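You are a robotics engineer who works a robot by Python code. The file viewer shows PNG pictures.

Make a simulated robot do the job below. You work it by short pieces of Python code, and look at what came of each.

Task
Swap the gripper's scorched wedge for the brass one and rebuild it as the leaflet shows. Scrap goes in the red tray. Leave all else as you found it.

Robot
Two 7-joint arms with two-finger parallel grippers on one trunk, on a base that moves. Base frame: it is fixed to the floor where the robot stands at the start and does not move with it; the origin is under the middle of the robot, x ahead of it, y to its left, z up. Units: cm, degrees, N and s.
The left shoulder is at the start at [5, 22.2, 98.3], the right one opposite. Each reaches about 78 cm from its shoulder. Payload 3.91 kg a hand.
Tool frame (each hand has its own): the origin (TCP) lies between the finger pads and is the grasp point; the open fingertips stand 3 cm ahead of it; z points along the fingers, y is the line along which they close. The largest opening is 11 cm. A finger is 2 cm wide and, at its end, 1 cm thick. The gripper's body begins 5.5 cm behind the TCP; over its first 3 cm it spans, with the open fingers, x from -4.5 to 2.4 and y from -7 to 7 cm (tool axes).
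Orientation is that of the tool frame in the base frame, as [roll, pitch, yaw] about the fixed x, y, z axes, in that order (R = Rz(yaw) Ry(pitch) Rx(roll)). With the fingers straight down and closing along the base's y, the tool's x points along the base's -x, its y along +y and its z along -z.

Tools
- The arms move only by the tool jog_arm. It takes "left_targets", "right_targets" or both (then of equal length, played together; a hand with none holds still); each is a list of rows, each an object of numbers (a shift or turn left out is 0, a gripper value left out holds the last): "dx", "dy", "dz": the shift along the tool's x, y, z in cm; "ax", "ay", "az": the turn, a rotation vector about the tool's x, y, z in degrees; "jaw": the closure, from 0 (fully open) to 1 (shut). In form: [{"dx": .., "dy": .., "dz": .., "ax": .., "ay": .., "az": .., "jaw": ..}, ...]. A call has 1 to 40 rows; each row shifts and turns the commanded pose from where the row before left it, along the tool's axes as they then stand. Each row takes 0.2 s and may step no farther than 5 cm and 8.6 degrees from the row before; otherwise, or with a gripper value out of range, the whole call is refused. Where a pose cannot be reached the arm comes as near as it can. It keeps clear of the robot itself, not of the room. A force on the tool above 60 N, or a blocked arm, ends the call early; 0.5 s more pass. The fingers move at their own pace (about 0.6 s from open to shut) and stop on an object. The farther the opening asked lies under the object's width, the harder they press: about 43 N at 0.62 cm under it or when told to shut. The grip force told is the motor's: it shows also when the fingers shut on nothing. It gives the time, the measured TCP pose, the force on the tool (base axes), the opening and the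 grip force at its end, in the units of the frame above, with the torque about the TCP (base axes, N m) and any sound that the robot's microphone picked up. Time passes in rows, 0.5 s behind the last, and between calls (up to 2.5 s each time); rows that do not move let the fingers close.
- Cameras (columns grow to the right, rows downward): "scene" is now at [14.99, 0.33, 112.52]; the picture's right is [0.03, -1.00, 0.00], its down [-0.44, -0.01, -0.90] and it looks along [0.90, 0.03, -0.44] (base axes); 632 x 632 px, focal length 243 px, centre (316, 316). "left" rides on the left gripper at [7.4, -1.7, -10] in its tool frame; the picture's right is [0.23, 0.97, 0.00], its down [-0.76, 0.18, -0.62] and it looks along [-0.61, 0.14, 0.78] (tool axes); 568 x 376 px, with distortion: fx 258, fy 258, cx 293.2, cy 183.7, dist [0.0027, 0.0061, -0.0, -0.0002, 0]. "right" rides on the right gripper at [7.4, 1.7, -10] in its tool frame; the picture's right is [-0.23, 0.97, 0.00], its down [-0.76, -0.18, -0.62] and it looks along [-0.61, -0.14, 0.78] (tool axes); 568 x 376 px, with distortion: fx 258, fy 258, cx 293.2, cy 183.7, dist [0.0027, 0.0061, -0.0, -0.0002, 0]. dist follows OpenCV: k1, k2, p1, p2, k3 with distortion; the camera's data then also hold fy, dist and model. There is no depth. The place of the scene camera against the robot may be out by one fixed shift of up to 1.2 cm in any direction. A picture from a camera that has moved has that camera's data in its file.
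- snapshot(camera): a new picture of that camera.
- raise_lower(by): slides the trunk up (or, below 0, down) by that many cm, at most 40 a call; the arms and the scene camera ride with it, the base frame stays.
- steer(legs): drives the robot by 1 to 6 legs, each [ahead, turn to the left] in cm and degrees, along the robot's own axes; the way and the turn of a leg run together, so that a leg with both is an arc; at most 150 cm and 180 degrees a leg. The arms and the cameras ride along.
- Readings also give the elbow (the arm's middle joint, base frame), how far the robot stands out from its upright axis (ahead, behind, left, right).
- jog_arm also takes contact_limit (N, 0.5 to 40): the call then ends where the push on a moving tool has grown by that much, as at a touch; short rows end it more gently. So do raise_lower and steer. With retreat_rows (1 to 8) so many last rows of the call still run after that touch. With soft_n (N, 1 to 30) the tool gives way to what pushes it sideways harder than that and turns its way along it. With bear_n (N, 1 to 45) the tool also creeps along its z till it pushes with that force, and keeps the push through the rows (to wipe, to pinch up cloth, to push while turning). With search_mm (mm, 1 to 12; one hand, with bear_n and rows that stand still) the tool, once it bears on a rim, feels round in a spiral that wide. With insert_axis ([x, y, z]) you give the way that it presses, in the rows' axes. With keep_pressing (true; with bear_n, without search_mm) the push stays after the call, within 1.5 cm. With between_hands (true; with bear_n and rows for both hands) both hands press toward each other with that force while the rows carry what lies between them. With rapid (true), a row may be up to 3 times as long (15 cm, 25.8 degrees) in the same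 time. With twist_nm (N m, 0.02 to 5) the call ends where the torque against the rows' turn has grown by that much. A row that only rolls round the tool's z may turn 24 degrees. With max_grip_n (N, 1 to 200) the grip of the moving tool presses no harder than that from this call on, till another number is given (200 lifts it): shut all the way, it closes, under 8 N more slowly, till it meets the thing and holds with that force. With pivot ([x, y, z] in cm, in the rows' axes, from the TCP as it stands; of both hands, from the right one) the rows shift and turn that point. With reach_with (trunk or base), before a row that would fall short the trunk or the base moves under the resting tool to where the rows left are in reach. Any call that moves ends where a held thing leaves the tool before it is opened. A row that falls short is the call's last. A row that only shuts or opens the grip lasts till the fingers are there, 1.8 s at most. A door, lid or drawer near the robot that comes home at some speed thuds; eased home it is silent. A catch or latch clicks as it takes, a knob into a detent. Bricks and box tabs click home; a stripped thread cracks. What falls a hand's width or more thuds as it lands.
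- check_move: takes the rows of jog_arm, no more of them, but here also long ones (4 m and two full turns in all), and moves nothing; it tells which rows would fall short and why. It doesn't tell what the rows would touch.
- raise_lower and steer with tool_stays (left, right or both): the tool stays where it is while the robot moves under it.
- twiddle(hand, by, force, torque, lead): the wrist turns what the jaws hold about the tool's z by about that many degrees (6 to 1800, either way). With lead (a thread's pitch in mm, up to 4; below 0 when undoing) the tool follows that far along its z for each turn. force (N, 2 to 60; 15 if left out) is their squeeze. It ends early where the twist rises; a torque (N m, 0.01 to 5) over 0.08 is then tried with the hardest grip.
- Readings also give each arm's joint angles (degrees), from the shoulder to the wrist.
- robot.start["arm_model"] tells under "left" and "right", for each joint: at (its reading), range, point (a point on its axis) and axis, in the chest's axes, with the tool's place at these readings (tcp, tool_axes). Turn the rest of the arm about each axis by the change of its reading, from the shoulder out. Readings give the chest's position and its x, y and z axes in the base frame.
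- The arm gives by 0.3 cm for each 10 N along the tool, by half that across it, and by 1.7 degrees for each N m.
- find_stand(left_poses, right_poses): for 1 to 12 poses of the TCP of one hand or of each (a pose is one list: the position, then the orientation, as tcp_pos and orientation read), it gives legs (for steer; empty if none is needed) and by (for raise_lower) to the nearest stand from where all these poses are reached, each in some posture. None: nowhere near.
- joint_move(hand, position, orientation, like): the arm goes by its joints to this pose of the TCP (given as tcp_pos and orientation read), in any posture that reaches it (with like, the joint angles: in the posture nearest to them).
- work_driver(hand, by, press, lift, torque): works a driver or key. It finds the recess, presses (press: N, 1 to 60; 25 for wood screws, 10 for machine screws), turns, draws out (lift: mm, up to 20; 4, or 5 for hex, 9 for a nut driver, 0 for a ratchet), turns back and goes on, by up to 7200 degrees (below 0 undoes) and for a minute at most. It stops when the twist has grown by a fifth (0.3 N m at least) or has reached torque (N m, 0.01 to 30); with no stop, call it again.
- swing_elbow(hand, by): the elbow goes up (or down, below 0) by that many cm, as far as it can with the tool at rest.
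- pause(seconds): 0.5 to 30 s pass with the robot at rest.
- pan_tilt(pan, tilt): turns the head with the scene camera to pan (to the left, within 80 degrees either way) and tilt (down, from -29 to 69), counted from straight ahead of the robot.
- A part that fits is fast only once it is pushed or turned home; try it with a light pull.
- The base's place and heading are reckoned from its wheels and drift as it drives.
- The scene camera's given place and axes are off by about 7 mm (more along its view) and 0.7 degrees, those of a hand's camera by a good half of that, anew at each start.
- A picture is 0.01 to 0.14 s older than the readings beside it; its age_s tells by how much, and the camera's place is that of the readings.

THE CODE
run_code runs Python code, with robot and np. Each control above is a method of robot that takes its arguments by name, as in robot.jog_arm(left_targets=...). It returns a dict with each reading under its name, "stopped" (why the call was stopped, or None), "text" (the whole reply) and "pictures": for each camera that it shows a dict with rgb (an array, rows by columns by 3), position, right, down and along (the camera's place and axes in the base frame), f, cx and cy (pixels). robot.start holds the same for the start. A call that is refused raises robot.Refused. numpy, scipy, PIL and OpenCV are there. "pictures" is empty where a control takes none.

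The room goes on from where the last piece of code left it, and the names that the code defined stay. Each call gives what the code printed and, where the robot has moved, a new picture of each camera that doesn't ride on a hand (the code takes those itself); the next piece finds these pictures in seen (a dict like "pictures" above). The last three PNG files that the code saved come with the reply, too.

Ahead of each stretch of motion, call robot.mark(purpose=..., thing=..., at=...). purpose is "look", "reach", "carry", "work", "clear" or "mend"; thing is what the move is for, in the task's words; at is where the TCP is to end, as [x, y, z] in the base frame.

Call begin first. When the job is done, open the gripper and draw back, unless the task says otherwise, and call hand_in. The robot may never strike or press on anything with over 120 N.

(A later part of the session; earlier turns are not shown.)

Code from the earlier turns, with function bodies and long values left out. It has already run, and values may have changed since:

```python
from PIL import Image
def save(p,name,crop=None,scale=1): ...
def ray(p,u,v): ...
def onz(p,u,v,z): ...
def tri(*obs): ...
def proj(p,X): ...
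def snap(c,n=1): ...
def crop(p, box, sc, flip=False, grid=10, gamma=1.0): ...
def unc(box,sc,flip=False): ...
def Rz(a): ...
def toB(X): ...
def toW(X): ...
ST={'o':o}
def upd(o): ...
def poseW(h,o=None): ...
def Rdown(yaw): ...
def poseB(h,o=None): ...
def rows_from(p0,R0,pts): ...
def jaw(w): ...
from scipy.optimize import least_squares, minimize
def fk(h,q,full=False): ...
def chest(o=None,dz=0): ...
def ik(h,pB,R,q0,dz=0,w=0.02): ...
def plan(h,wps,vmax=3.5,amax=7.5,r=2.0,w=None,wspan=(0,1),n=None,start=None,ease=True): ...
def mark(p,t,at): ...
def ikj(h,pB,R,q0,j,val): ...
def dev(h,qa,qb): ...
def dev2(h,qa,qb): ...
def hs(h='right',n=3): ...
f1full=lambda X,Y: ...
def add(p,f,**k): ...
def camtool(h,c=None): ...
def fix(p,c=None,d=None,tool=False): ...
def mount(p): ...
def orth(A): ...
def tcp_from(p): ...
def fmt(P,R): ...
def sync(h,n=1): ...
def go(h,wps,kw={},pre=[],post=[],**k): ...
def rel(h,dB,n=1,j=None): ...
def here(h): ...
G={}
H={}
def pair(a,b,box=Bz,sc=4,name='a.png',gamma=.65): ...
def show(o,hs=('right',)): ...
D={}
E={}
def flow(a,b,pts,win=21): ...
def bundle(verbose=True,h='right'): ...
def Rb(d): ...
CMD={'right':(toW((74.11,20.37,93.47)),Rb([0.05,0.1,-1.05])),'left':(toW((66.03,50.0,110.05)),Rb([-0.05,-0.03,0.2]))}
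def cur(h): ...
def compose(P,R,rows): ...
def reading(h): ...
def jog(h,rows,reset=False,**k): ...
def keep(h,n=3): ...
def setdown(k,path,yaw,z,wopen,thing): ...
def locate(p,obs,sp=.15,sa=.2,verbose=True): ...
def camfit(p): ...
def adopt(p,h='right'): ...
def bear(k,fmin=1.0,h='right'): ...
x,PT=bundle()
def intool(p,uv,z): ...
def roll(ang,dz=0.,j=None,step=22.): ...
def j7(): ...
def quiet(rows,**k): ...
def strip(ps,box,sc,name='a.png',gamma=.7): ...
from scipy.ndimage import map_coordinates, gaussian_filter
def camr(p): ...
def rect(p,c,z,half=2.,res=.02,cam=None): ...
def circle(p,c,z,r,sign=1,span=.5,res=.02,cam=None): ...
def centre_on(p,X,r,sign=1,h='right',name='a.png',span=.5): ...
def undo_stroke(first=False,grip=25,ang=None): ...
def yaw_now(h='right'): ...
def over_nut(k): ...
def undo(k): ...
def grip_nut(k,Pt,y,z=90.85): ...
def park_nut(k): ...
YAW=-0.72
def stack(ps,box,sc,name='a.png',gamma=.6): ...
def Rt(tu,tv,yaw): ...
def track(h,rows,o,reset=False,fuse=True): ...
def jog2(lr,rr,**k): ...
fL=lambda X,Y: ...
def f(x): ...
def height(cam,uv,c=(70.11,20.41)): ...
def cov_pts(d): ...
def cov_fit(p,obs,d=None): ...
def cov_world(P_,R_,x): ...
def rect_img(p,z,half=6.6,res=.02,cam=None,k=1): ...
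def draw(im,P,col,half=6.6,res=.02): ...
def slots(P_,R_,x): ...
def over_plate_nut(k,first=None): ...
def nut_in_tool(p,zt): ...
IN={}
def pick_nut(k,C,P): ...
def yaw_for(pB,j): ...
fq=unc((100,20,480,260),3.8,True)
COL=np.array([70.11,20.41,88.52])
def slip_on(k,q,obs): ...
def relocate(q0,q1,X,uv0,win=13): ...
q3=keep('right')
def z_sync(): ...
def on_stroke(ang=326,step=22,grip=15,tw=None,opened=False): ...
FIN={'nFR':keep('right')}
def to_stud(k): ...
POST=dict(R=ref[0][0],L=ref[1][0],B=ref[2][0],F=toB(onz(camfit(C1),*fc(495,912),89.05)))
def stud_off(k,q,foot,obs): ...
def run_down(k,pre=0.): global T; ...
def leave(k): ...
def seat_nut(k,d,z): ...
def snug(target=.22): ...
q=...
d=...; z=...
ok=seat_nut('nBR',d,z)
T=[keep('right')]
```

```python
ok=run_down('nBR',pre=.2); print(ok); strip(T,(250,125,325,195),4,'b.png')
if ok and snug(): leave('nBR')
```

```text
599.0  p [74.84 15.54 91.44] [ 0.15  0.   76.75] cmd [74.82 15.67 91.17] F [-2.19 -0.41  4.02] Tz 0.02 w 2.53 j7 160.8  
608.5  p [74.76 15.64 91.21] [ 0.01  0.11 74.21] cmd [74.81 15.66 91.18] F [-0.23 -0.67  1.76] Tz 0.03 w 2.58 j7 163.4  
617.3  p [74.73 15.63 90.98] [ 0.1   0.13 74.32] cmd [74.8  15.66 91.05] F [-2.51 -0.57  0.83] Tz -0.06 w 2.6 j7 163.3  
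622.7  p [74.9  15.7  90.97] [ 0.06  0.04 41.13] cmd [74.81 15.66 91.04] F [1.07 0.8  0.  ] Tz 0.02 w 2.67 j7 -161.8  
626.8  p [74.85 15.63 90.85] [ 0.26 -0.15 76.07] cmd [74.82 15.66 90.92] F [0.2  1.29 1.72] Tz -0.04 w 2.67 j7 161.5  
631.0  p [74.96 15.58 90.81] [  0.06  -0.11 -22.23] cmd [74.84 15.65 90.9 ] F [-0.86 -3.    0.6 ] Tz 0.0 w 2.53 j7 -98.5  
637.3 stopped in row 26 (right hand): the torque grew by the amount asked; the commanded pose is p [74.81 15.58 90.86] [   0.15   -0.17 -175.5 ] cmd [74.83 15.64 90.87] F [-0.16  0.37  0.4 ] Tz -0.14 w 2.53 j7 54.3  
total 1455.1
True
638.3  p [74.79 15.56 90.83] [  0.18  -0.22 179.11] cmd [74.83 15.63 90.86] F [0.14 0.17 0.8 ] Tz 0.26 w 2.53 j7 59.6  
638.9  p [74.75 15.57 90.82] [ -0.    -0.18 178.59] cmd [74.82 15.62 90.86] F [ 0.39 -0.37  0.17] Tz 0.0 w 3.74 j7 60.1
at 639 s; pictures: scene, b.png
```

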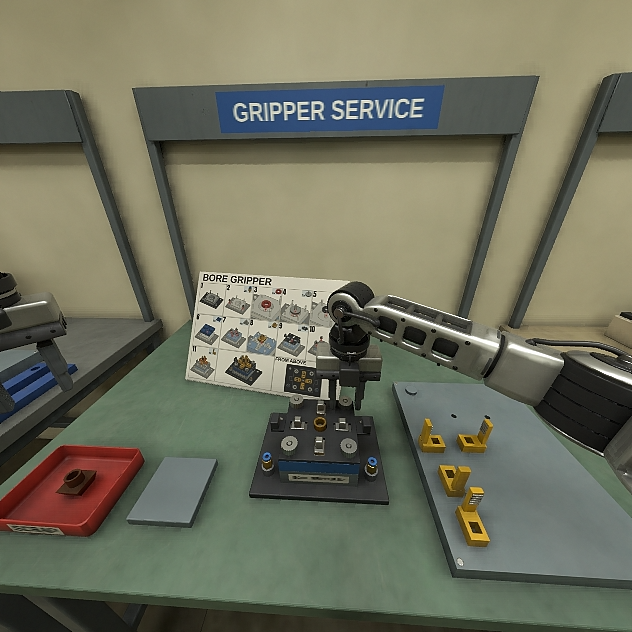

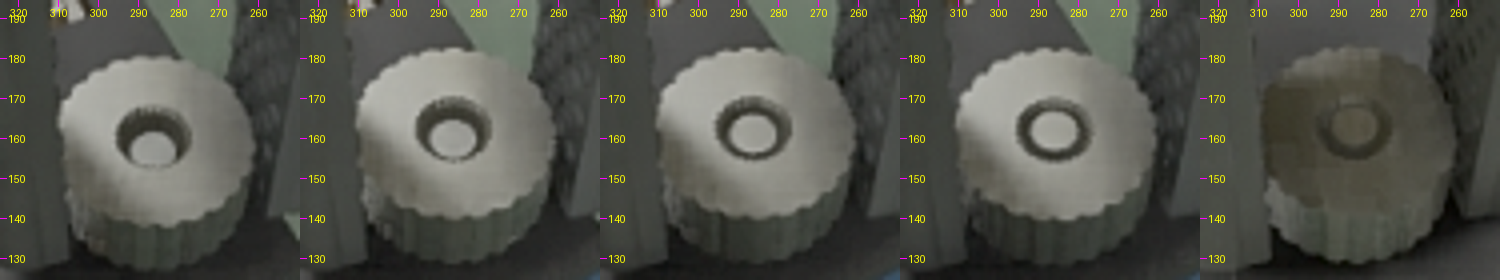

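```python
def auto_locate(p,verbose=True):
    p.pop('fit',None); cam,_=camr(p); obs=[]
    for k in ('nFR','nFL','nBR','nBL'):
        uv=proj(cam,toW(PT[k]))[0]
        if not(15<uv[0]<553 and 15<uv[1]<235): continue
        C,sc,im=circle(p,PT[k],PT[k][2],.49,span=.36,res=.012,cam=cam)
        if sc>.8: obs.append((PT[k],proj(cam,toW(C))[0]))
        if verbose: print(k,round(sc,2),end=' ')
    return locate(p,obs,verbose=verbose)
REF={}
for k in 'FBRL':
    print(k); REF[k]=auto_locate(G[k]); auto_locate(H[k])
FN=dict(F='front yellow finger',B='rear yellow finger',R='right yellow finger',L='left yellow finger')
FY=dict(F=YAW-.15,B=YAW-.13,R=YAW-90.13,L=YAW-90.13)
for k in 'FBRL': print(k,[fmt(*x_[k]['tcp'])[0] for x_ in (D,E)],[toB(x_[k]['raw'][0]) for x_ in (D,E)])
```

```text
F
nFR 0.85 nFL 0.97 fit [66.17 20.41 90.68] [ 0.27 -0.29 -1.04] res [-0.  0. -0.  0.]
nFR 0.99 nFL 1.0 nBL 0.68 fit [66.24 20.45 93.59] [ 0.21 -0.36 -1.02] res [-0.   0.1 -0.  -0.1]
B
nBR 0.8 nBL 0.96 fit [74.27 20.33 90.68] [ 0.26  0.21 -0.72] res [-0. -0.]
nBR 0.95 nBL 0.97 fit [74.24 20.27 93.82] [ 0.22  0.19 -0.73] res [-0.1 -0.   0.1  0. ]
R
nFR 0.97 nBR 0.99 fit [70.14 16.39 90.95] [  0.14  -0.09 -90.81] res [-0.1  0.   0.1 -0. ]
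nFR 0.99 nBR 1.0 fit [70.19 16.3  93.94] [  0.16  -0.05 -90.85] res [-0.1  0.1  0.1 -0. ]
L
nFL 0.93 nBL 0.99 fit [70.18 24.41 90.76] [  0.09  -0.02 -90.84] res [-0.  0.  0. -0.]
nFL 0.99 nBR 0.92 nBL 1.0 fit [70.16 24.38 93.61] [  0.14  -0.06 -90.87] res [-0.1  0.   0.2 -0.1 -0.   0.1]
F [array([57.29, -0.92, 85.61]), array([57.27, -0.87, 85.61])] [array([57.16, -0.87, 85.65]), array([57.17, -0.86, 85.66])]
B [array([64.36, -1.01, 85.65]), array([64.36, -1.01, 85.66])] [array([64.3 , -1.02, 85.62]), array([64.3 , -1.02, 85.62])]
R [array([70.19, -1.08, 85.83]), array([70.18, -1.08, 85.82])] [array([70.14, -1.01, 85.75]), array([70.13, -1.01, 85.74])]
L [array([70.62, -7.16, 85.56]), array([70.47, -7.22, 85.69])] [array([70.35, -7.18, 85.6 ]), array([70.34, -7.18, 85.6 ])]
at 639 s; pictures: none, as the robot has not moved
```

```python
PP=dict(L=(70.45,-7.19,85.78),R=(70.17,-1.04,85.85),B=(64.32,-1.0,85.75),F=(57.22,-1.0,85.75))
G2={}; OFF={}
def inhand(k,q):
    """shift of the part in the tool frame against the first grip"""
    r=D[k]; ct=fix(r,tool=True); zf=toB(REF[k][0])[2]-89.35  # foot top in tool z
    def at_x(uv,x_): o_,d_=ray(ct,*uv); return o_+d_*(x_-o_[0])/d_[0]
    if k in 'FL':
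        X=[at_x(uv,-1.65) for uv in [(301,224),(286,227),(301,232),(286,236)]]+[intool(r,uv,zf) for uv in [(299,175),(278,178),(295,157),(273,160),(300,140),(260,148)]]
    else:
        X=[intool(r,uv,zf-5.1) for uv in [(284,186),(244,193),(287,197),(248,203)]]+[intool(r,uv,zf) for uv in [(289,119),(255,125),(296,116),(298,171)]]
    X=np.array(X); uv=proj(ct,X); n_=flow(r,q,uv-.5,11)+.5
    f=lambda d:(proj(ct,X+d)-n_).ravel()
    s=least_squares(f,np.zeros(3),loss='soft_l1',f_scale=.3); print('in-hand shift',s.x,'res',s.fun.round(1)); return s.x
def pick_finger(k,y0=None):
    h=here('right'); y0=yaw_now() if y0 is None else y0; y=FY[k]; s=np.array(PP[k]); mark('reach',FN[k],s)
    o=go('right',[((h[0],h[1],y_up),y0),((*(h[:2]*.15+s[:2]*.85),max(95.5,y_up-2)),y0*.05+y*.95),((s[0],s[1],93.5),y),((s[0],s[1],87.5),y)],r=2,amax=8.3,w=3.8,post=[])
    q=keep('right'); return q
def close_finger(k):
    s=np.array(PP[k]); Pm=toB(reading('right')[0]); Pc=here('right'); CMD['right']=(toW((Pm+Pc)/2),CMD['right'][1])
    o=go('right',[(s,FY[k])],vmax=.9,post=[dict(jaw=1.0),{},{}],kw=dict(max_grip_n=30))
    G2[k]=keep('right'); OFF[k]=inhand(k,G2[k]); pair(D[k],G2[k],(220,70,350,260),4.5)
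    return 2.25<o['right_grip_width']<2.5
y_up=95
pick_finger('L',y0=yaw_now()-360); print(close_finger('L'))
```

```text
t 642.8 stopped:  
  right [70.32 -7.12 87.38] [ -0.03   0.07 -91.09] F [-0.13  0.05 -0.7 ] T [-0.04  0.02  0.02] w 3.74 g 0.1 [ 74  54 -76  98 -99  93 -46]
   cmd [70.43 -7.18 87.48] [ -0.01   0.   -90.88]
t 645.0 stopped:  {'right_mean force': array([0.38, 0.31, 0.4 ])}
  right [70.41 -7.28 85.9 ] [ -0.01  -0.03 -91.25] F [-0.02  0.54 -1.1 ] T [-0.03  0.03  0.03] w 2.38 g 25.6 [  72   54  -76   97 -100   91  -47]
   cmd [70.44 -7.2  85.8 ] [ -0.01  -0.01 -90.89]
in-hand shift [ 0.58  0.19 -0.59] res [ 1.2 -1.5 -1.7 -0.5 -3.9 -0.  -3.7  0.   1.7  2.2  0.2  2.   1.9  0.5 -0.1  0.7  2.7 -1.1 -0.9 -0.4]
True
at 645 s; pictures: scene, a.png
```

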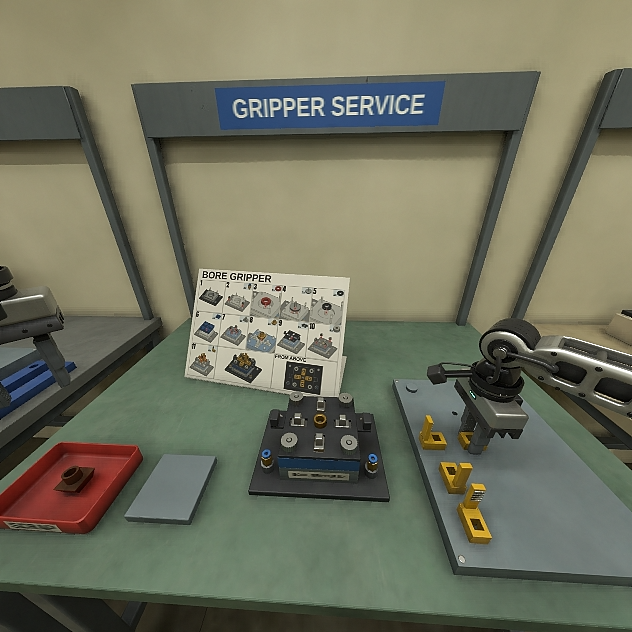

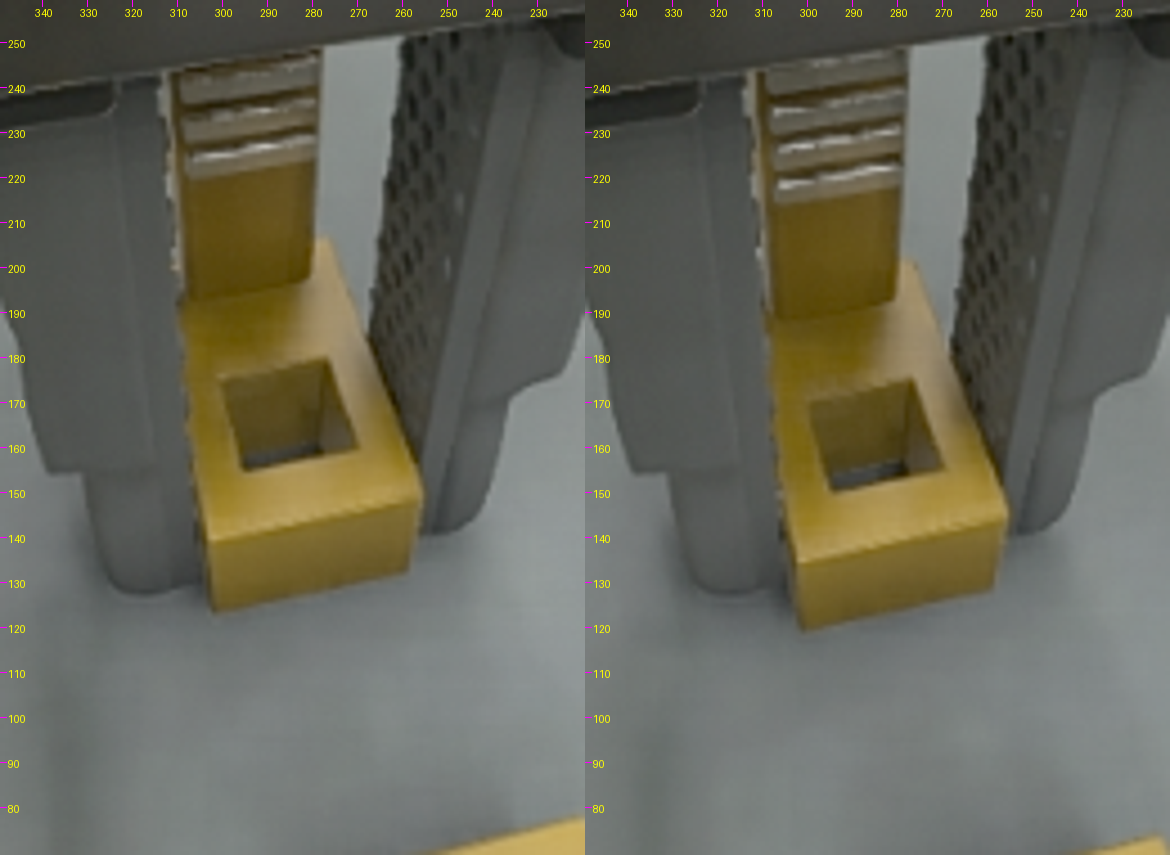

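```python
def inhand(k,q,r=None):
    r=r or D[k]; ct=fix(r,tool=True); zf=toB(REF[k][0])[2]-89.35
    g=lambda a,b,n: np.linspace(a,b,n)
    def face(xs,ys,zs): return np.stack(np.meshgrid(xs,ys,zs),-1).reshape(-1,3)
    if k in 'FL':
        X=np.vstack([face([-1.6],g(-.7,.7,16),g(zf-3,zf,70)),face(g(-1.6,1.35,70),g(-.95,.95,36),[zf]),face([1.35],g(-1.,1.,20),g(zf,zf+2.1,40))])
    else:
        X=np.vstack([face(g(1.4,2.5,40),g(-1.,1.,50),[zf-5.05]),face([2.5],g(-.9,.9,36),g(zf-5.05,zf,70)),face([2.65],g(-1.3,1.3,40),g(zf-.1,zf+2.1,40))])
    uv=proj(ct,X); m=uv[:,1]<243; X=X[m]
    def smp(p,uv,s):
        im=gaussian_filter(np.log(p['rgb'].astype(float).mean(-1)+10),s); im=im-gaussian_filter(im,4)
        return im
    A=smp(r,None,.8); B=smp(q,None,.8)
    get=lambda im,uv: map_coordinates(im,[uv[:,1]-.5,uv[:,0]-.5],order=1)
    a=get(A,proj(ct,X)); a=(a-a.mean())/a.std()
    def ncc(d): b=get(B,proj(ct,X+d)); return float(np.mean(a*(b-b.mean()))/b.std())
    best=max(((ncc(np.array([dx,0,dz_])),dx,dz_) for dx in g(-.5,.5,21) for dz_ in g(-.3,.6,19)))
    s=minimize(lambda d:-ncc(d),[best[1],0,best[2]],method='Nelder-Mead',options=dict(initial_simplex=np.array([best[1],0,best[2]])+np.vstack([np.zeros(3),np.eye(3)*.04]),xatol=.002))
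    print('in-hand shift',s.x,'ncc',round(-s.fun,3)); return s.x
OFF['L']=inhand('L',G2['L']); print(inhand('L',G['L']),inhand('R',G['R']),inhand('B',G['B']),inhand('F',G['F']))
```

```text
in-hand shift [0.08 0.   0.3 ] ncc 0.967
in-hand shift [-0.32 -0.1   0.33] ncc 0.537
in-hand shift [ 0.07  0.04 -0.08] ncc 0.545
in-hand shift [ 0.01  0.   -0.01] ncc 0.628
in-hand shift [-0.04 -0.02  0.67] ncc 0.184
[-0.32 -0.1   0.33] [ 0.07  0.04 -0.08] [ 0.01  0.   -0.01] [-0.04 -0.02  0.67]
at 645 s; pictures: none, as the robot has not moved
```

```python
def tgt_finger(k): return toB(REF[k][0]-REF[k][1].apply(OFF[k]))
def ref_yaw(k): return fmt(*REF[k])[1][2]
def carry_finger(k,path):
    t=tgt_finger(k); y=FY[k]; mark('carry',FN[k],t); h=here('right')
    go('right',[((h[0],h[1],path[0]),y)]+[(p,y) for p in path[1]]+[((t[0],t[1],t[2]+path[2]),y),((t[0],t[1],t[2]+2.1),y)],r=2)
    q=keep('right'); P_,R_=auto_locate(q); print('target',t,'off',toB(P_)-t); pair(H[k],q,(180,40,410,260),3.3); return q
q=carry_finger('L',(95.5,[(70.3,15,95.5)],4.4))
```

```text
t 648.3 stopped:  
  right [70.31 24.37 93.25] [  0.02  -0.04 -91.3 ] F [-0.43 -0.52 -1.6 ] T [ 0.04 -0.   -0.02] w 2.38 g 25.3 [ 86   4 -81  75 -96  97 -18]
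   cmd [70.19 24.34 93.16] [ -0.    -0.01 -90.89]
nFL 1.0 nBR 0.95 nBL 1.0 fit [70.28 24.34 93.24] [ -0.02  -0.05 -91.22] res [ 0.   0.2 -0.   0.  -0.  -0.2]
target [70.18 24.33 91.06] off [0.1  0.02 2.18]
at 648 s; pictures: scene, a.png
```

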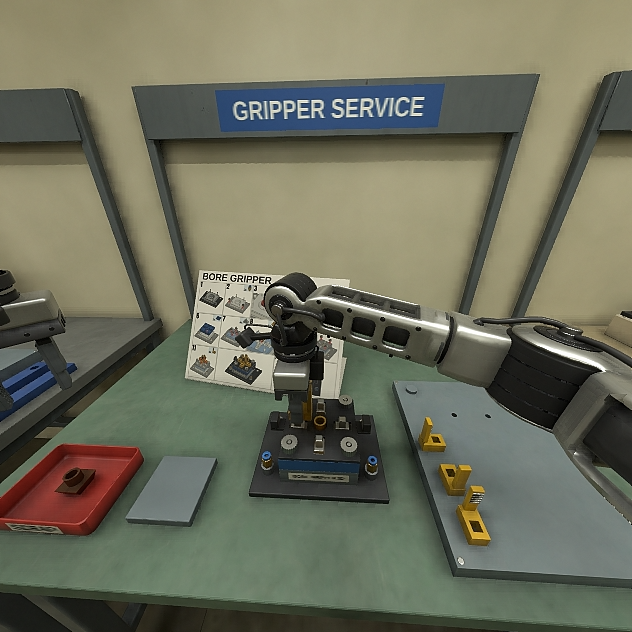

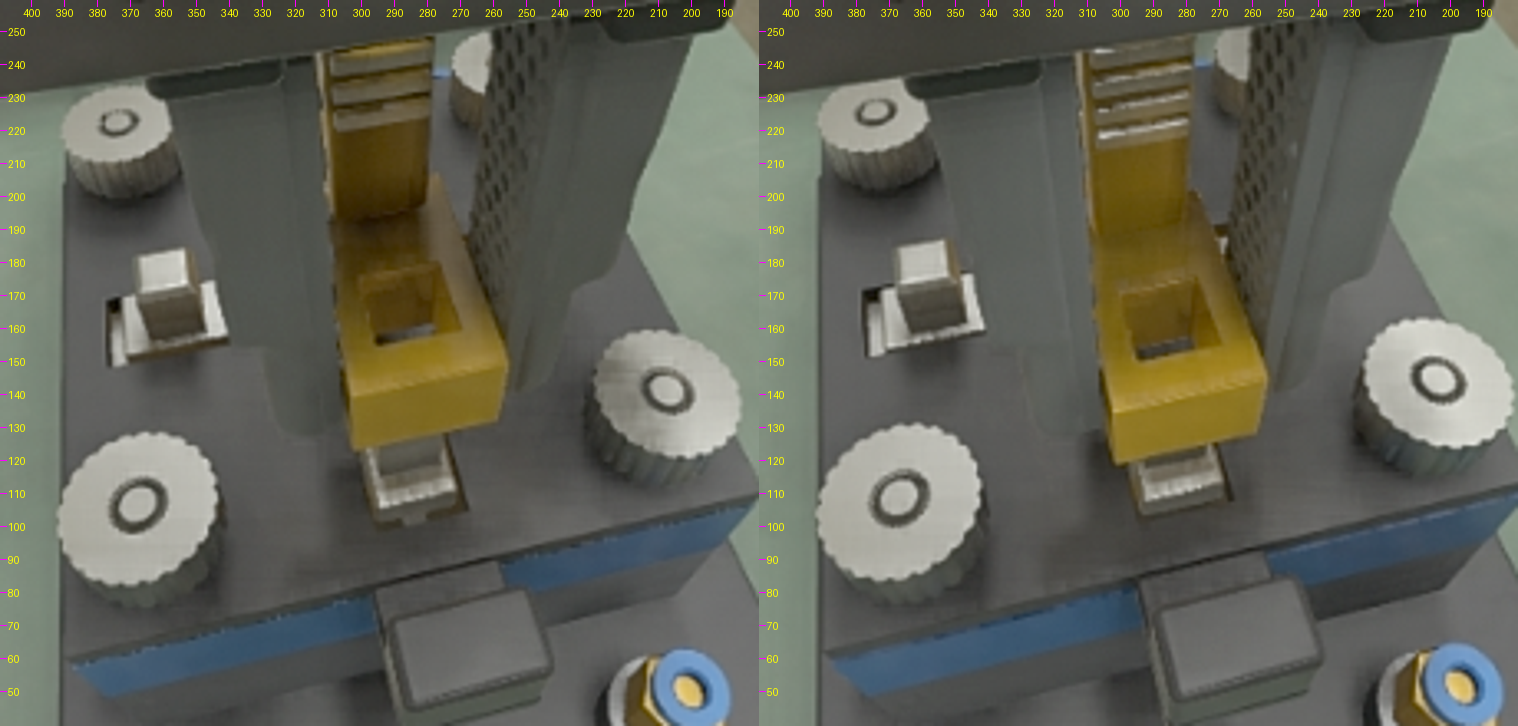

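```python
def insert_finger(k,q,gain=1.0):
    P_,R_=q['fit']; t=tgt_finger(k); d=(t-toB(P_)); dy=ref_yaw(k)-fmt(P_,R_)[1][2]
    r0=rel('right',(d[0]*gain,d[1]*gain,-.3))[0]; r0['az']=float(-dy*.8)
    left=-d[2]-.3+.5; n=int(np.ceil(left/.2))
    o=quiet([r0,{}]+[dict(dz=left/n)]*n+[{},{}],contact_limit=8)
    q2=keep('right'); P2,R2_=auto_locate(q2); e=toB(P2)-t; print('off',e); pair(G[k],q2,(180,40,410,260),3.3); return e
e=insert_finger('L',q)
```

```text
651.8 stopped in row 15 (right hand): the force on the tool changed by as much as was asked; the p [70.23 24.26 90.97] [ -0.05   0.03 -90.76] cmd [70.11 24.31 90.97] F [0.49 0.87 0.3 ] Tz 0.0 w 2.38 j7 -18.3  
nFL 1.0 nBL 0.98 fit [70.23 24.27 91.06] [ -0.     0.06 -90.72] res [-0.  0.  0.  0.]
off [ 0.05 -0.06  0.  ]
at 652 s; pictures: scene, a.png
```

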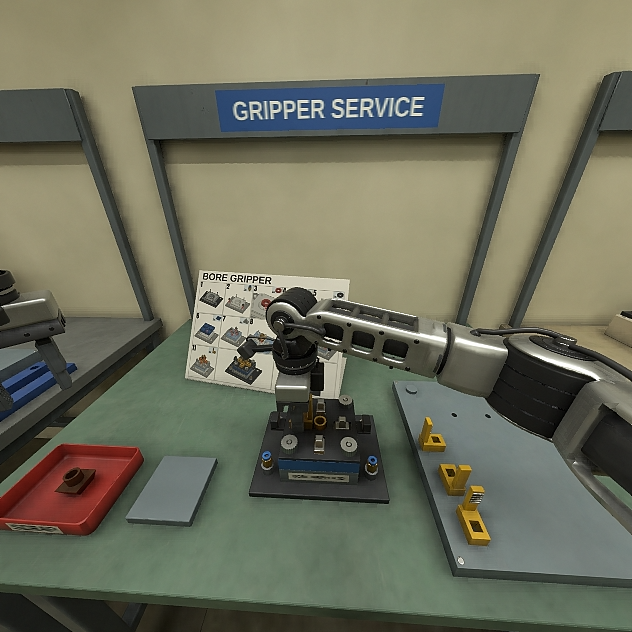

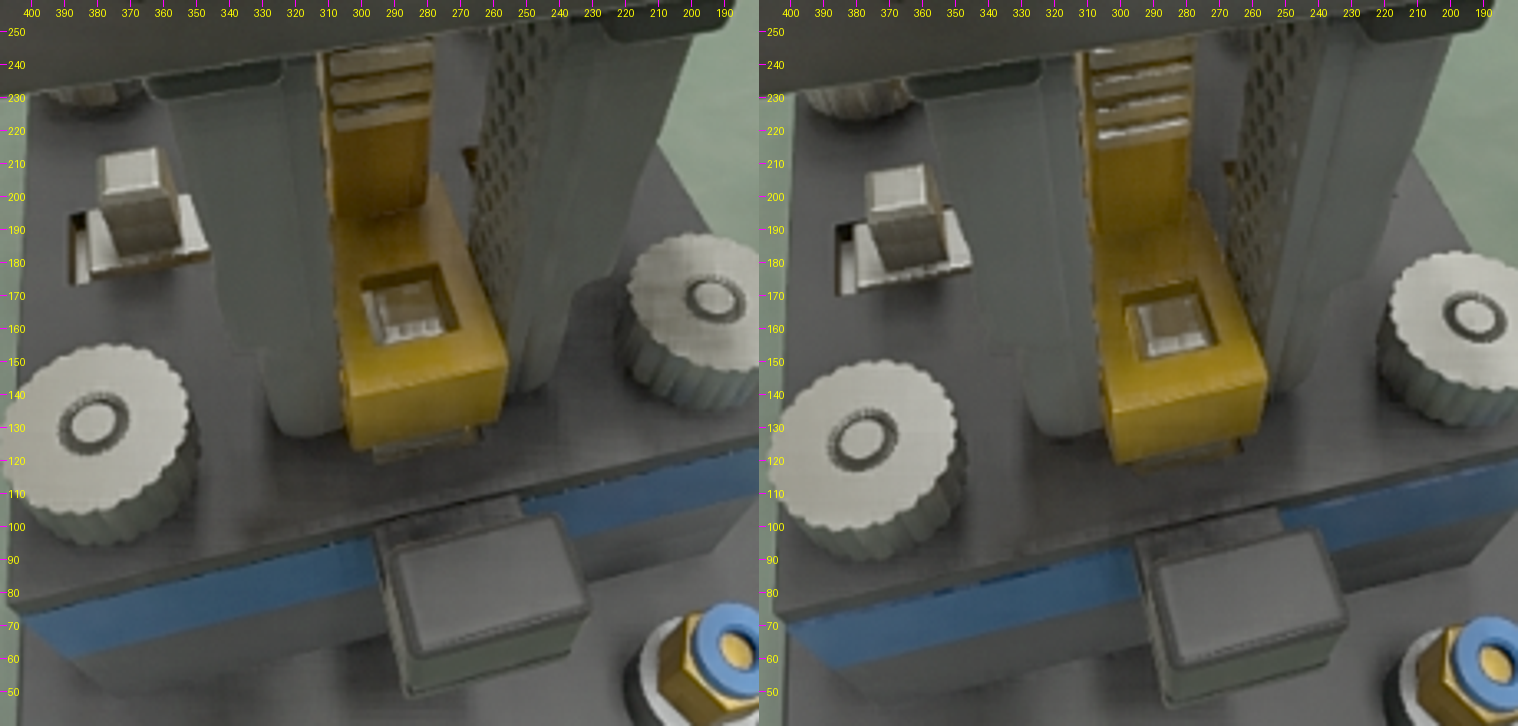

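```python
mark('work',FN['L'],tgt_finger('L'))
qa=keep('right')
o=quiet([dict(dz=.3),dict(dz=.3),dict(dz=.25),{},{}]); qb=keep('right')
print(o['text'].split('head pan')[1]); print(toB(auto_locate(qb)[0])-tgt_finger('L'), inhand('L',qb,qa))
```

```text
652.9  p [70.24 24.27 90.96] [ -0.06   0.03 -90.74] cmd [70.11 24.31 90.12] F [-2.71 -2.03 16.16] Tz -0.02 w 2.38 j7 -18.6  
, tilt: [1.7, 26.3]
nFL 1.0 nBL 0.98 fit [70.24 24.28 91.06] [ -0.01   0.06 -90.7 ] res [-0.  0.  0.  0.]
in-hand shift [ 0.  0. -0.] ncc 0.99
[ 0.06 -0.05 -0.  ] [ 0.  0. -0.]
at 653 s; pictures: scene
```

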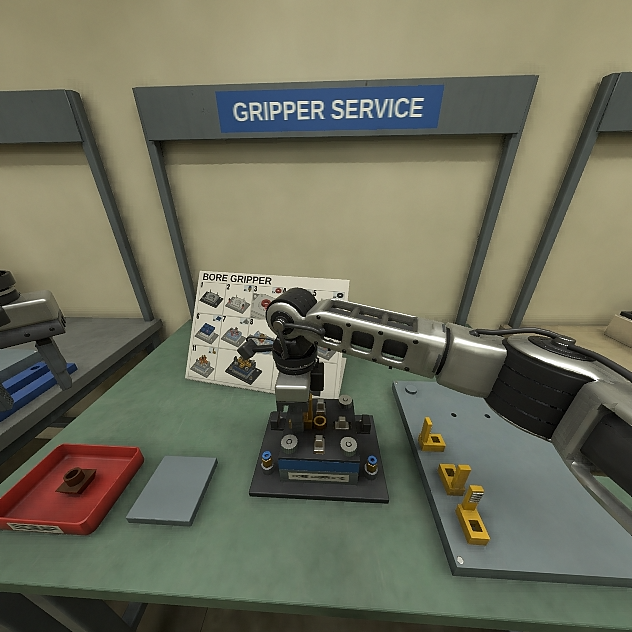

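```python
def leave_finger(k,ease):
    h=here('right'); mark('clear',FN[k],(h[0],h[1],99)); quiet([dict(dz=-ease),dict(jaw=jaw(3.8))]); FIN[k]=keep('right')
leave_finger('L',.75)
y_up=100; pick_finger('R')
if close_finger('R'):
    save(np.array(Image.open('a.png')),'b.png')
    q=carry_finger('R',(95,[(70.1,12,95.3)],4))
```

```text
653.6  p [70.21 24.32 90.79] [ -0.02   0.03 -90.73] cmd [70.13 24.31 90.86] F [0.54 0.02 0.4 ] Tz -0.01 w 3.77 j7 -18.4  
t 657.0 stopped:  
  right [70.44 -0.91 87.5 ] [  0.02  -0.03 -90.73] F [ 0.07 -0.41 -0.2 ] T [ 0.03  0.   -0.01] w 3.77 g 0.1 [ 79  46 -83  98 -98  90 -37]
   cmd [70.2  -1.02 87.5 ] [ -0.    -0.   -90.84]
t 659.1 stopped:  {'right_mean force': array([-0.39, -0.57,  0.13])}
  right [70.16 -1.17 85.9 ] [  0.06  -0.05 -91.07] F [ 0.22 -0.01 -0.4 ] T [0.02 0.01 0.01] w 2.36 g 28.9 [ 77  47 -84  98 -99  88 -37]
   cmd [70.17 -1.05 85.85] [  0.    -0.   -90.87]
in-hand shift [0.08 0.02 0.05] ncc 0.892
t 661.7 stopped:  
  right [70.38 16.14 93.07] [  0.02  -0.09 -91.05] F [ 0.01  0.22 -1.7 ] T [-0.07  0.   -0.02] w 2.36 g 28.7 [ 86  19 -83  88 -94  96 -20]
   cmd [70.14 16.29 93.1 ] [  0.    -0.01 -90.87]
nFR 1.0 nBR 0.99 fit [70.25 16.22 93.15] [  0.03  -0.08 -91.1 ] res [-0.1 -0.1  0.1  0.1]
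target [70.12 16.32 91.  ] off [ 0.13 -0.1   2.15]
at 662 s; pictures: scene, b.png, a.png
```

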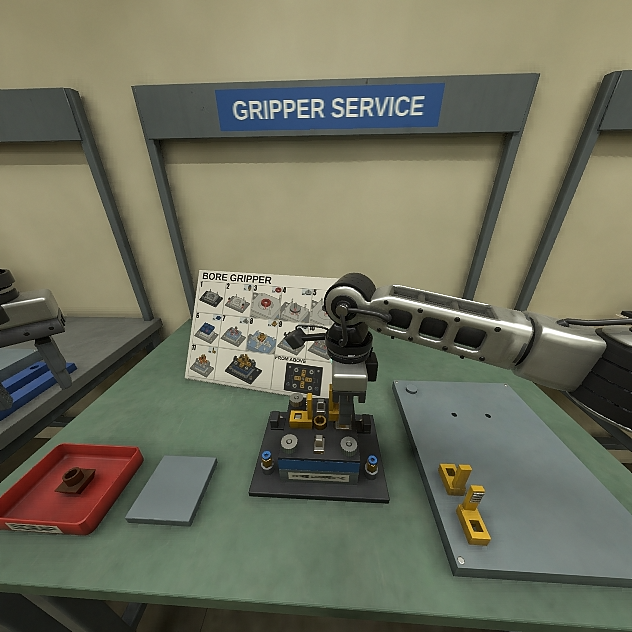

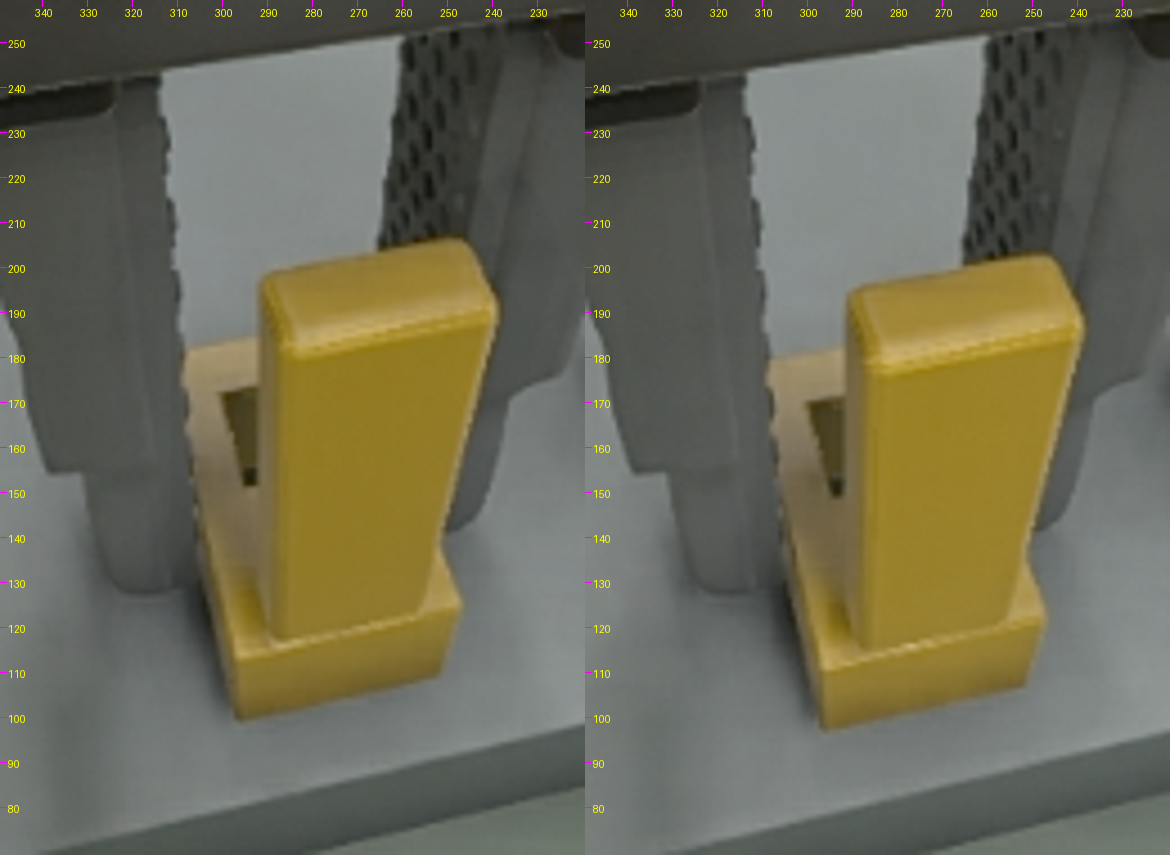

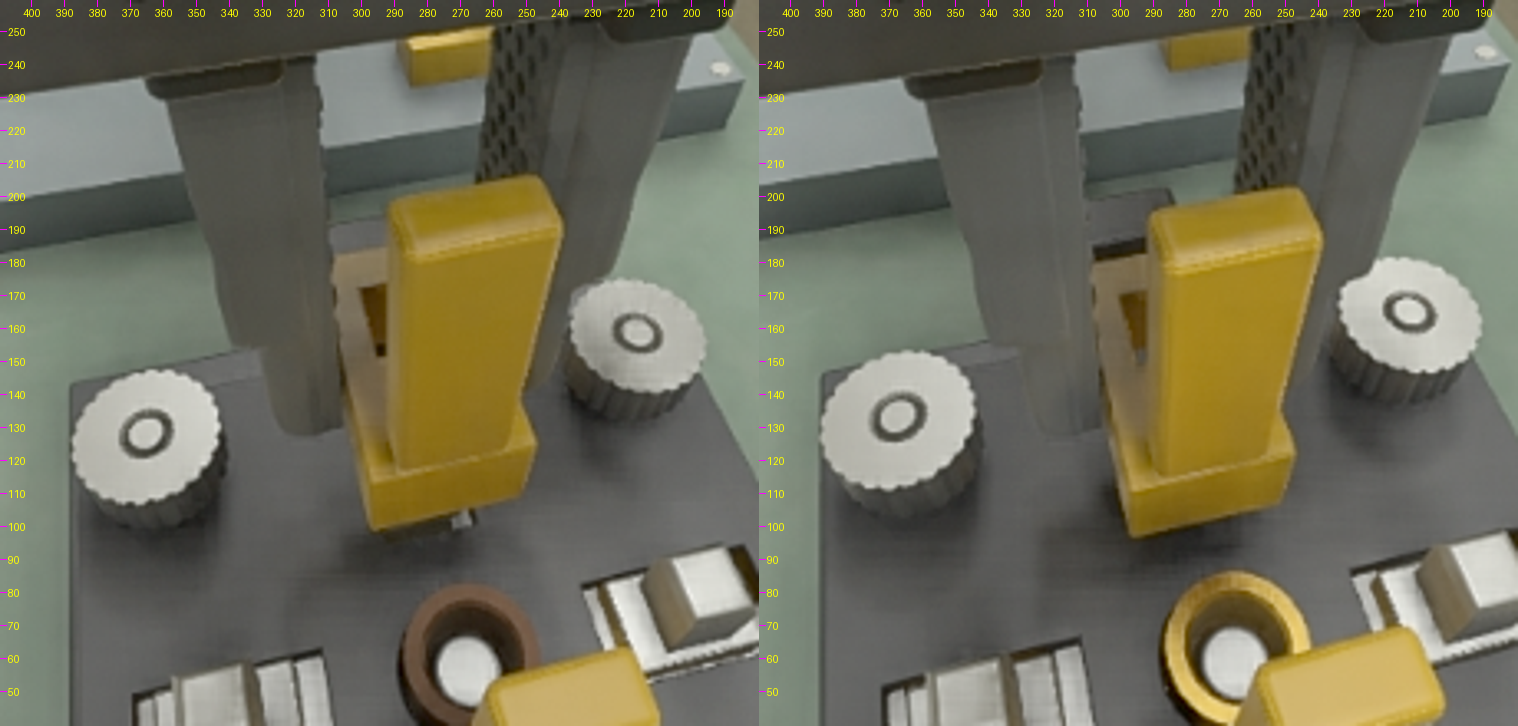

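```python
e=insert_finger('R',q)
```

```text
665.1 stopped in row 15 (right hand): the force on the tool changed by as much as was asked; the p [70.08 16.22 90.93] [  0.1   -0.08 -90.59] cmd [70.03 16.36 90.93] F [-0.23 -0.97  1.3 ] Tz -0.01 w 2.36 j7 -20.0  
nFR 0.99 nBR 0.98 fit [70.05 16.34 91.03] [  0.11  -0.07 -90.62] res [-0.1 -0.   0.1  0. ]
off [-0.07  0.02  0.04]
at 665 s; pictures: scene, a.png
```

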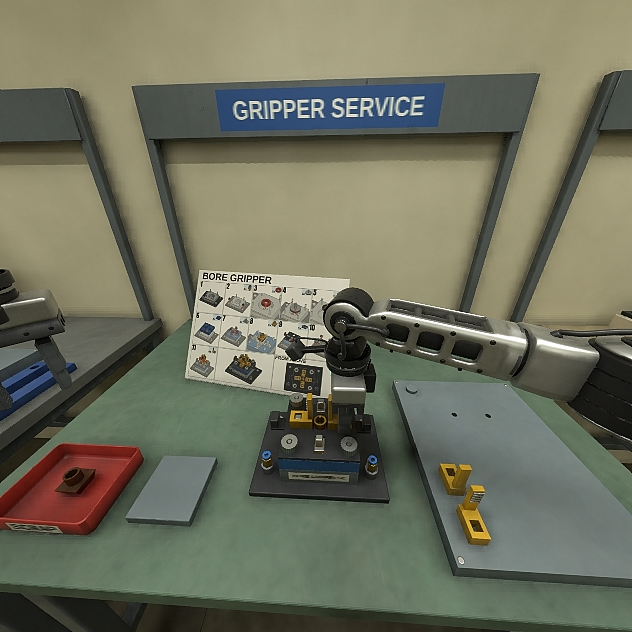

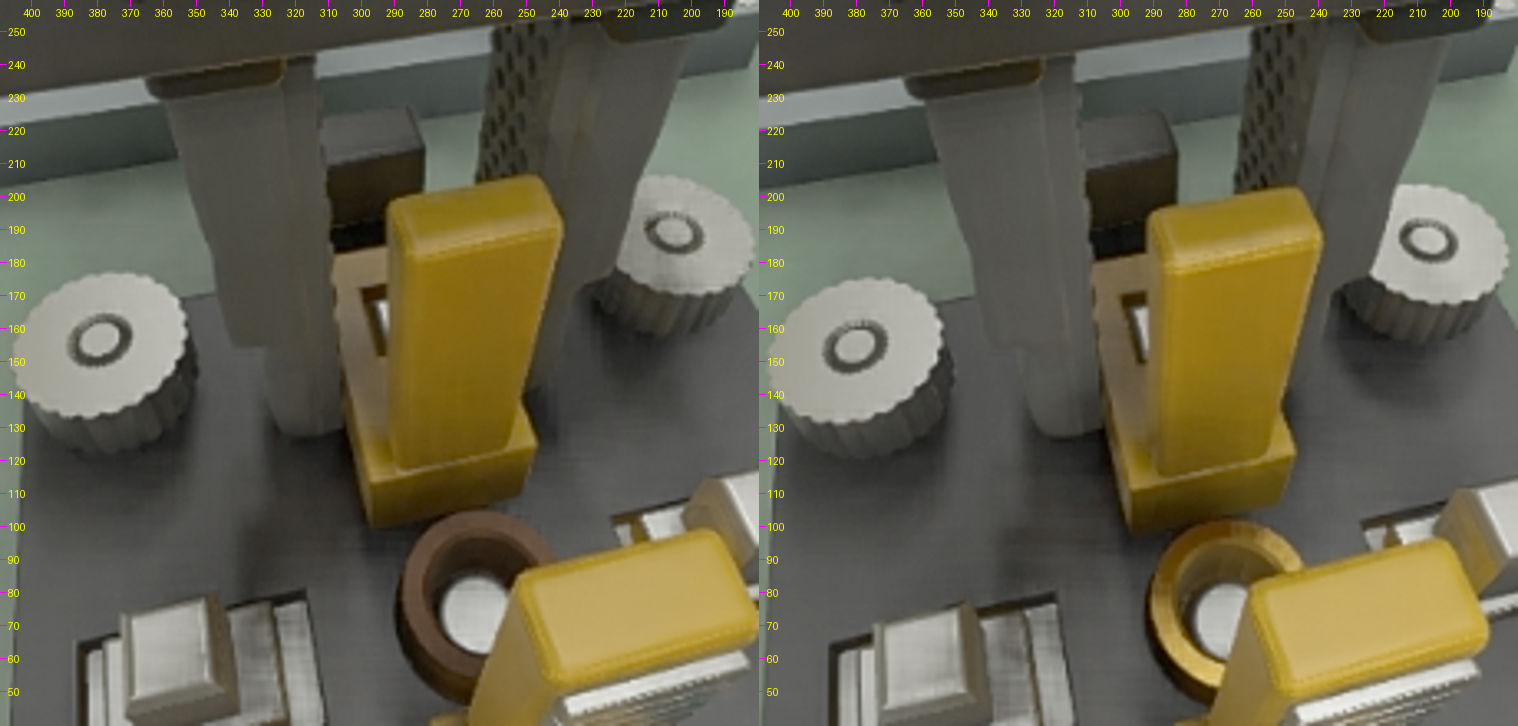

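```python
def home_finger(k):
    mark('work',FN[k],tgt_finger(k)); o=quiet([dict(dz=.3),dict(dz=.3),{},{}]); leave_finger(k,.5); return o
home_finger('R')
y_up=99.5; pick_finger('B')
if close_finger('B'):
    save(np.array(Image.open('a.png')),'b.png')
    q=carry_finger('B',(93.5,[(75,9,95.2),(75.9,18.8,95.2)],3.8))
```

```text
666.0  p [70.08 16.22 90.92] [  0.13  -0.01 -90.6 ] cmd [70.03 16.36 90.33] F [-0.67 -1.56 10.31] Tz 0.01 w 2.36 j7 -20.1  
666.7  p [70.04 16.38 90.85] [  0.08  -0.08 -90.62] cmd [70.03 16.37 90.84] F [ 0.49  0.87 -0.6 ] Tz 0.02 w 3.76 j7 -20.0  
t 670.8 stopped:  
  right [64.43 -1.13 87.46] [ 0.02  0.22 -0.96] F [0.34 1.46 0.2 ] T [ 0.02 -0.   -0.02] w 3.76 g 0.0 [  79   54  -85  114  -98   89 -119]
   cmd [64.33 -1.01 87.5 ] [-0.    0.02 -0.85]
t 673.0 stopped:  {'right_mean force': array([0.01, 0.11, 0.31])}
  right [64.22 -1.03 85.71] [ 0.01 -0.05 -0.91] F [0.59 0.15 0.5 ] T [-0.03 -0.03  0.04] w 2.37 g 28.8 [  77   54  -86  114 -100   87 -119]
   cmd [64.31 -1.01 85.75] [ 0.   -0.   -0.86]
in-hand shift [-0.05 -0.    0.13] ncc 0.822
t 676.0 stopped:  
  right [74.26 20.25 92.82] [ 0.08 -0.05 -0.82] F [ 0.36 -0.06 -1.9 ] T [ 0.03 -0.03 -0.03] w 2.37 g 28.5 [  87    8  -83   70  -95   95 -117]
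   cmd [74.21 20.32 92.9 ] [ 0.   -0.   -0.85]
nBR 0.99 nBL 0.93 fit [74.12 20.25 92.92] [ 0.06 -0.05 -0.79] res [-0.1  0.1  0.1 -0.1]
target [74.22 20.33 90.81] off [-0.09 -0.08  2.11]
at 676 s; pictures: scene, b.png, a.png
```

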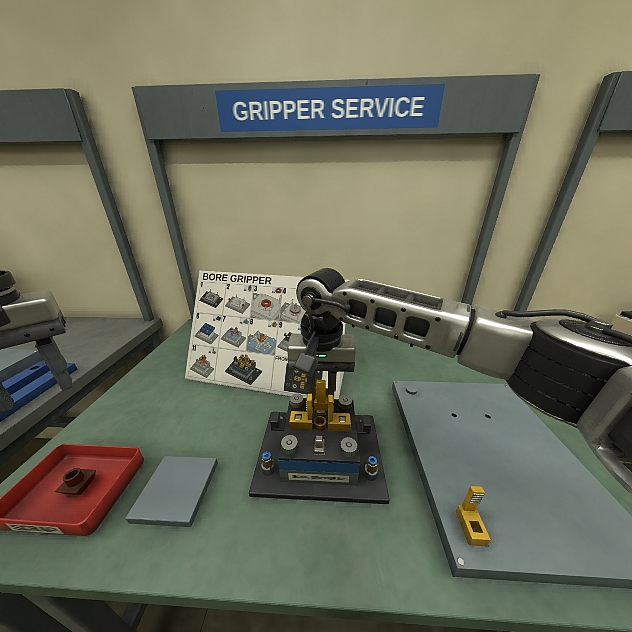

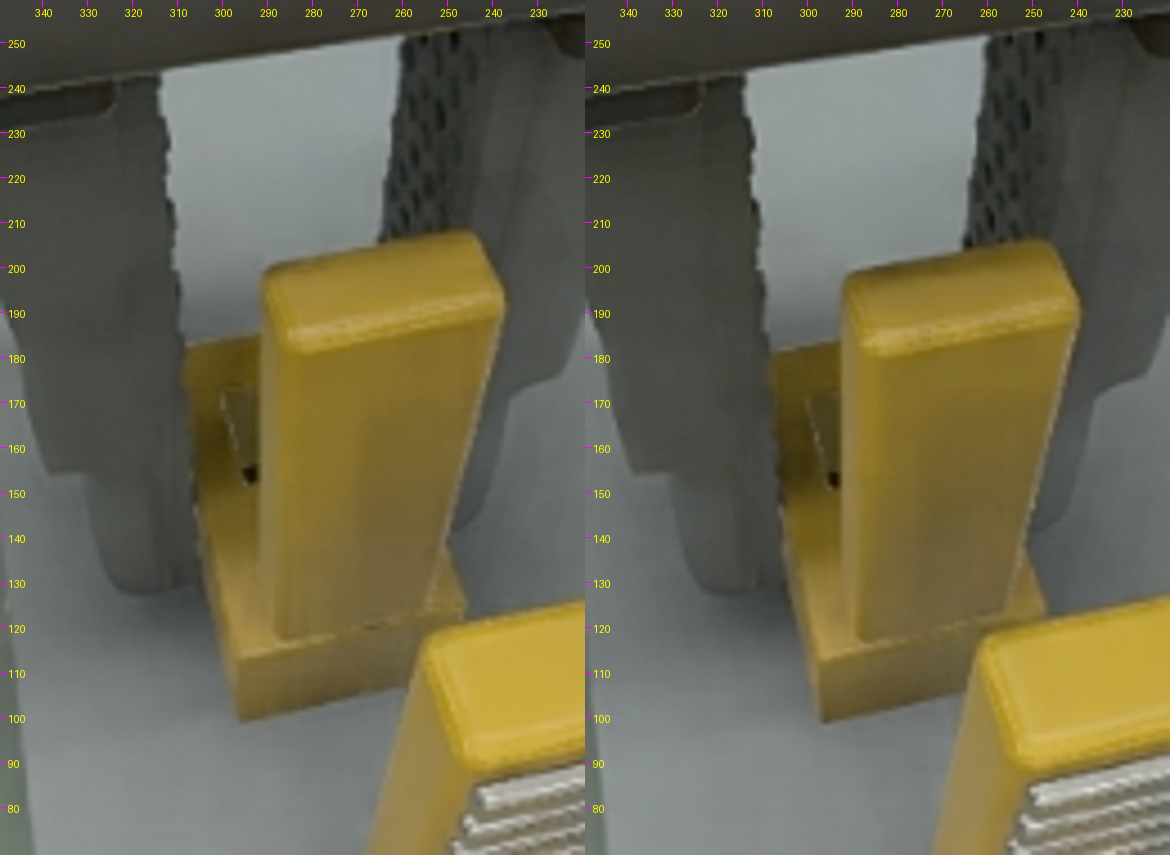

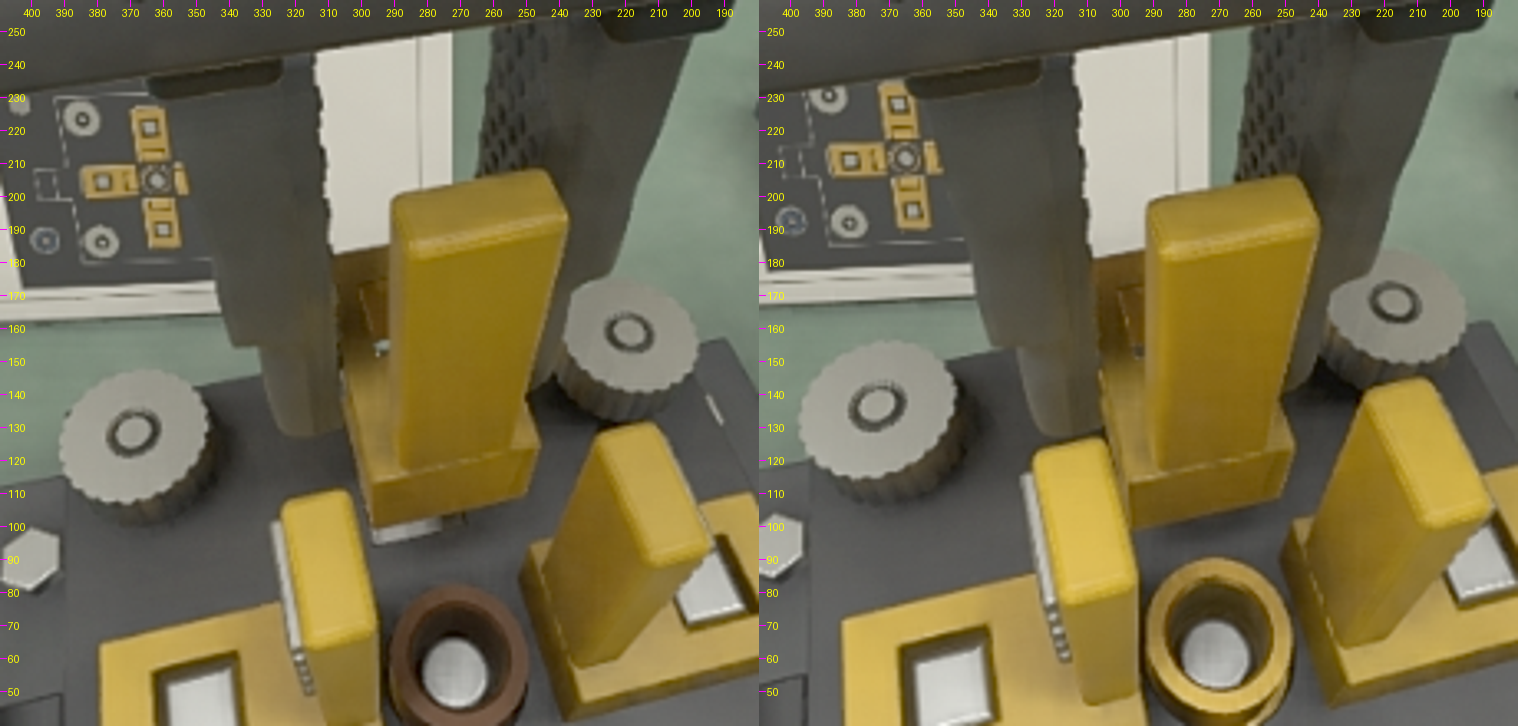

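```python
e=insert_finger('B',q,gain=.8); save(np.array(Image.open('a.png')),'c.png')
if abs(e[2])<.25:
    home_finger('B')
    y_up=100.5; pick_finger('F')
    if close_finger('F'):
        save(np.array(Image.open('a.png')),'b.png')
        q=carry_finger('F',(92,[(62,10,95),(64.3,19.2,95)],3.8))
```

```text
679.5 stopped in row 15 (right hand): the force on the tool changed by as much as was asked; the p [74.24 20.35 90.8 ] [ 0.07 -0.33 -0.85] cmd [74.28 20.38 90.8 ] F [-0.41 -0.07  0.5 ] Tz -0.01 w 2.37 j7 -117.0  
nBR 0.95 nBL 0.93 fit [74.22 20.33 90.96] [ 0.13 -0.26 -0.89] res [-0.1  0.1  0.1 -0. ]
off [0.01 0.   0.15]
680.3  p [74.24 20.35 90.79] [ 0.08 -0.37 -0.78] cmd [74.28 20.38 90.2 ] F [-0.77 -1.02 11.61] Tz 0.01 w 2.37 j7 -117.1  
681.0  p [74.24 20.31 90.79] [ 0.13 -0.3  -0.8 ] cmd [74.27 20.37 90.71] F [-0.21  0.23 -0.2 ] Tz 0.01 w 3.75 j7 -117.0  
t 684.6 stopped:  
  right [57.32 -0.86 87.54] [ 0.2  -0.36 -0.72] F [-0.2   0.46  0.2 ] T [ 0.01 -0.01  0.04] w 3.75 g 0.0 [  76   61  -85  130 -100   89 -110]
   cmd [57.23 -0.98 87.5 ] [ 0.01 -0.03 -0.86]
t 687.0 stopped:  {'right_mean force': array([ 0.28, -0.16,  0.39])}
  right [57.23 -1.13 85.69] [ 0.16 -0.39 -0.77] F [ 0.26 -0.1  -0.6 ] T [0. 0. 0.] w 2.37 g 29.3 [  74   61  -87  130 -103   86 -110]
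   cmd [57.23 -1.01 85.75] [ 0.01 -0.03 -0.86]
in-hand shift [ 0.12 -0.01  0.18] ncc 0.939
t 689.8 stopped:  
  right [66.2  20.47 92.98] [ 0.06 -0.24 -0.82] F [ 0.52 -1.19 -1.9 ] T [0.05 0.06 0.04] w 2.37 g 28.6 [  86   14  -83   93  -93   96 -100]
   cmd [66.28 20.41 92.95] [ 0.   -0.02 -0.86]
nFR 0.96 nFL 1.0 nBL 0.57 fit [66.11 20.36 92.96] [ 0.05 -0.23 -0.83] res [-0.1 -0.   0.  -0. ]
target [66.29 20.41 90.86] off [-0.18 -0.05  2.1 ]
at 690 s; pictures: scene, c.png, b.png, a.png
```

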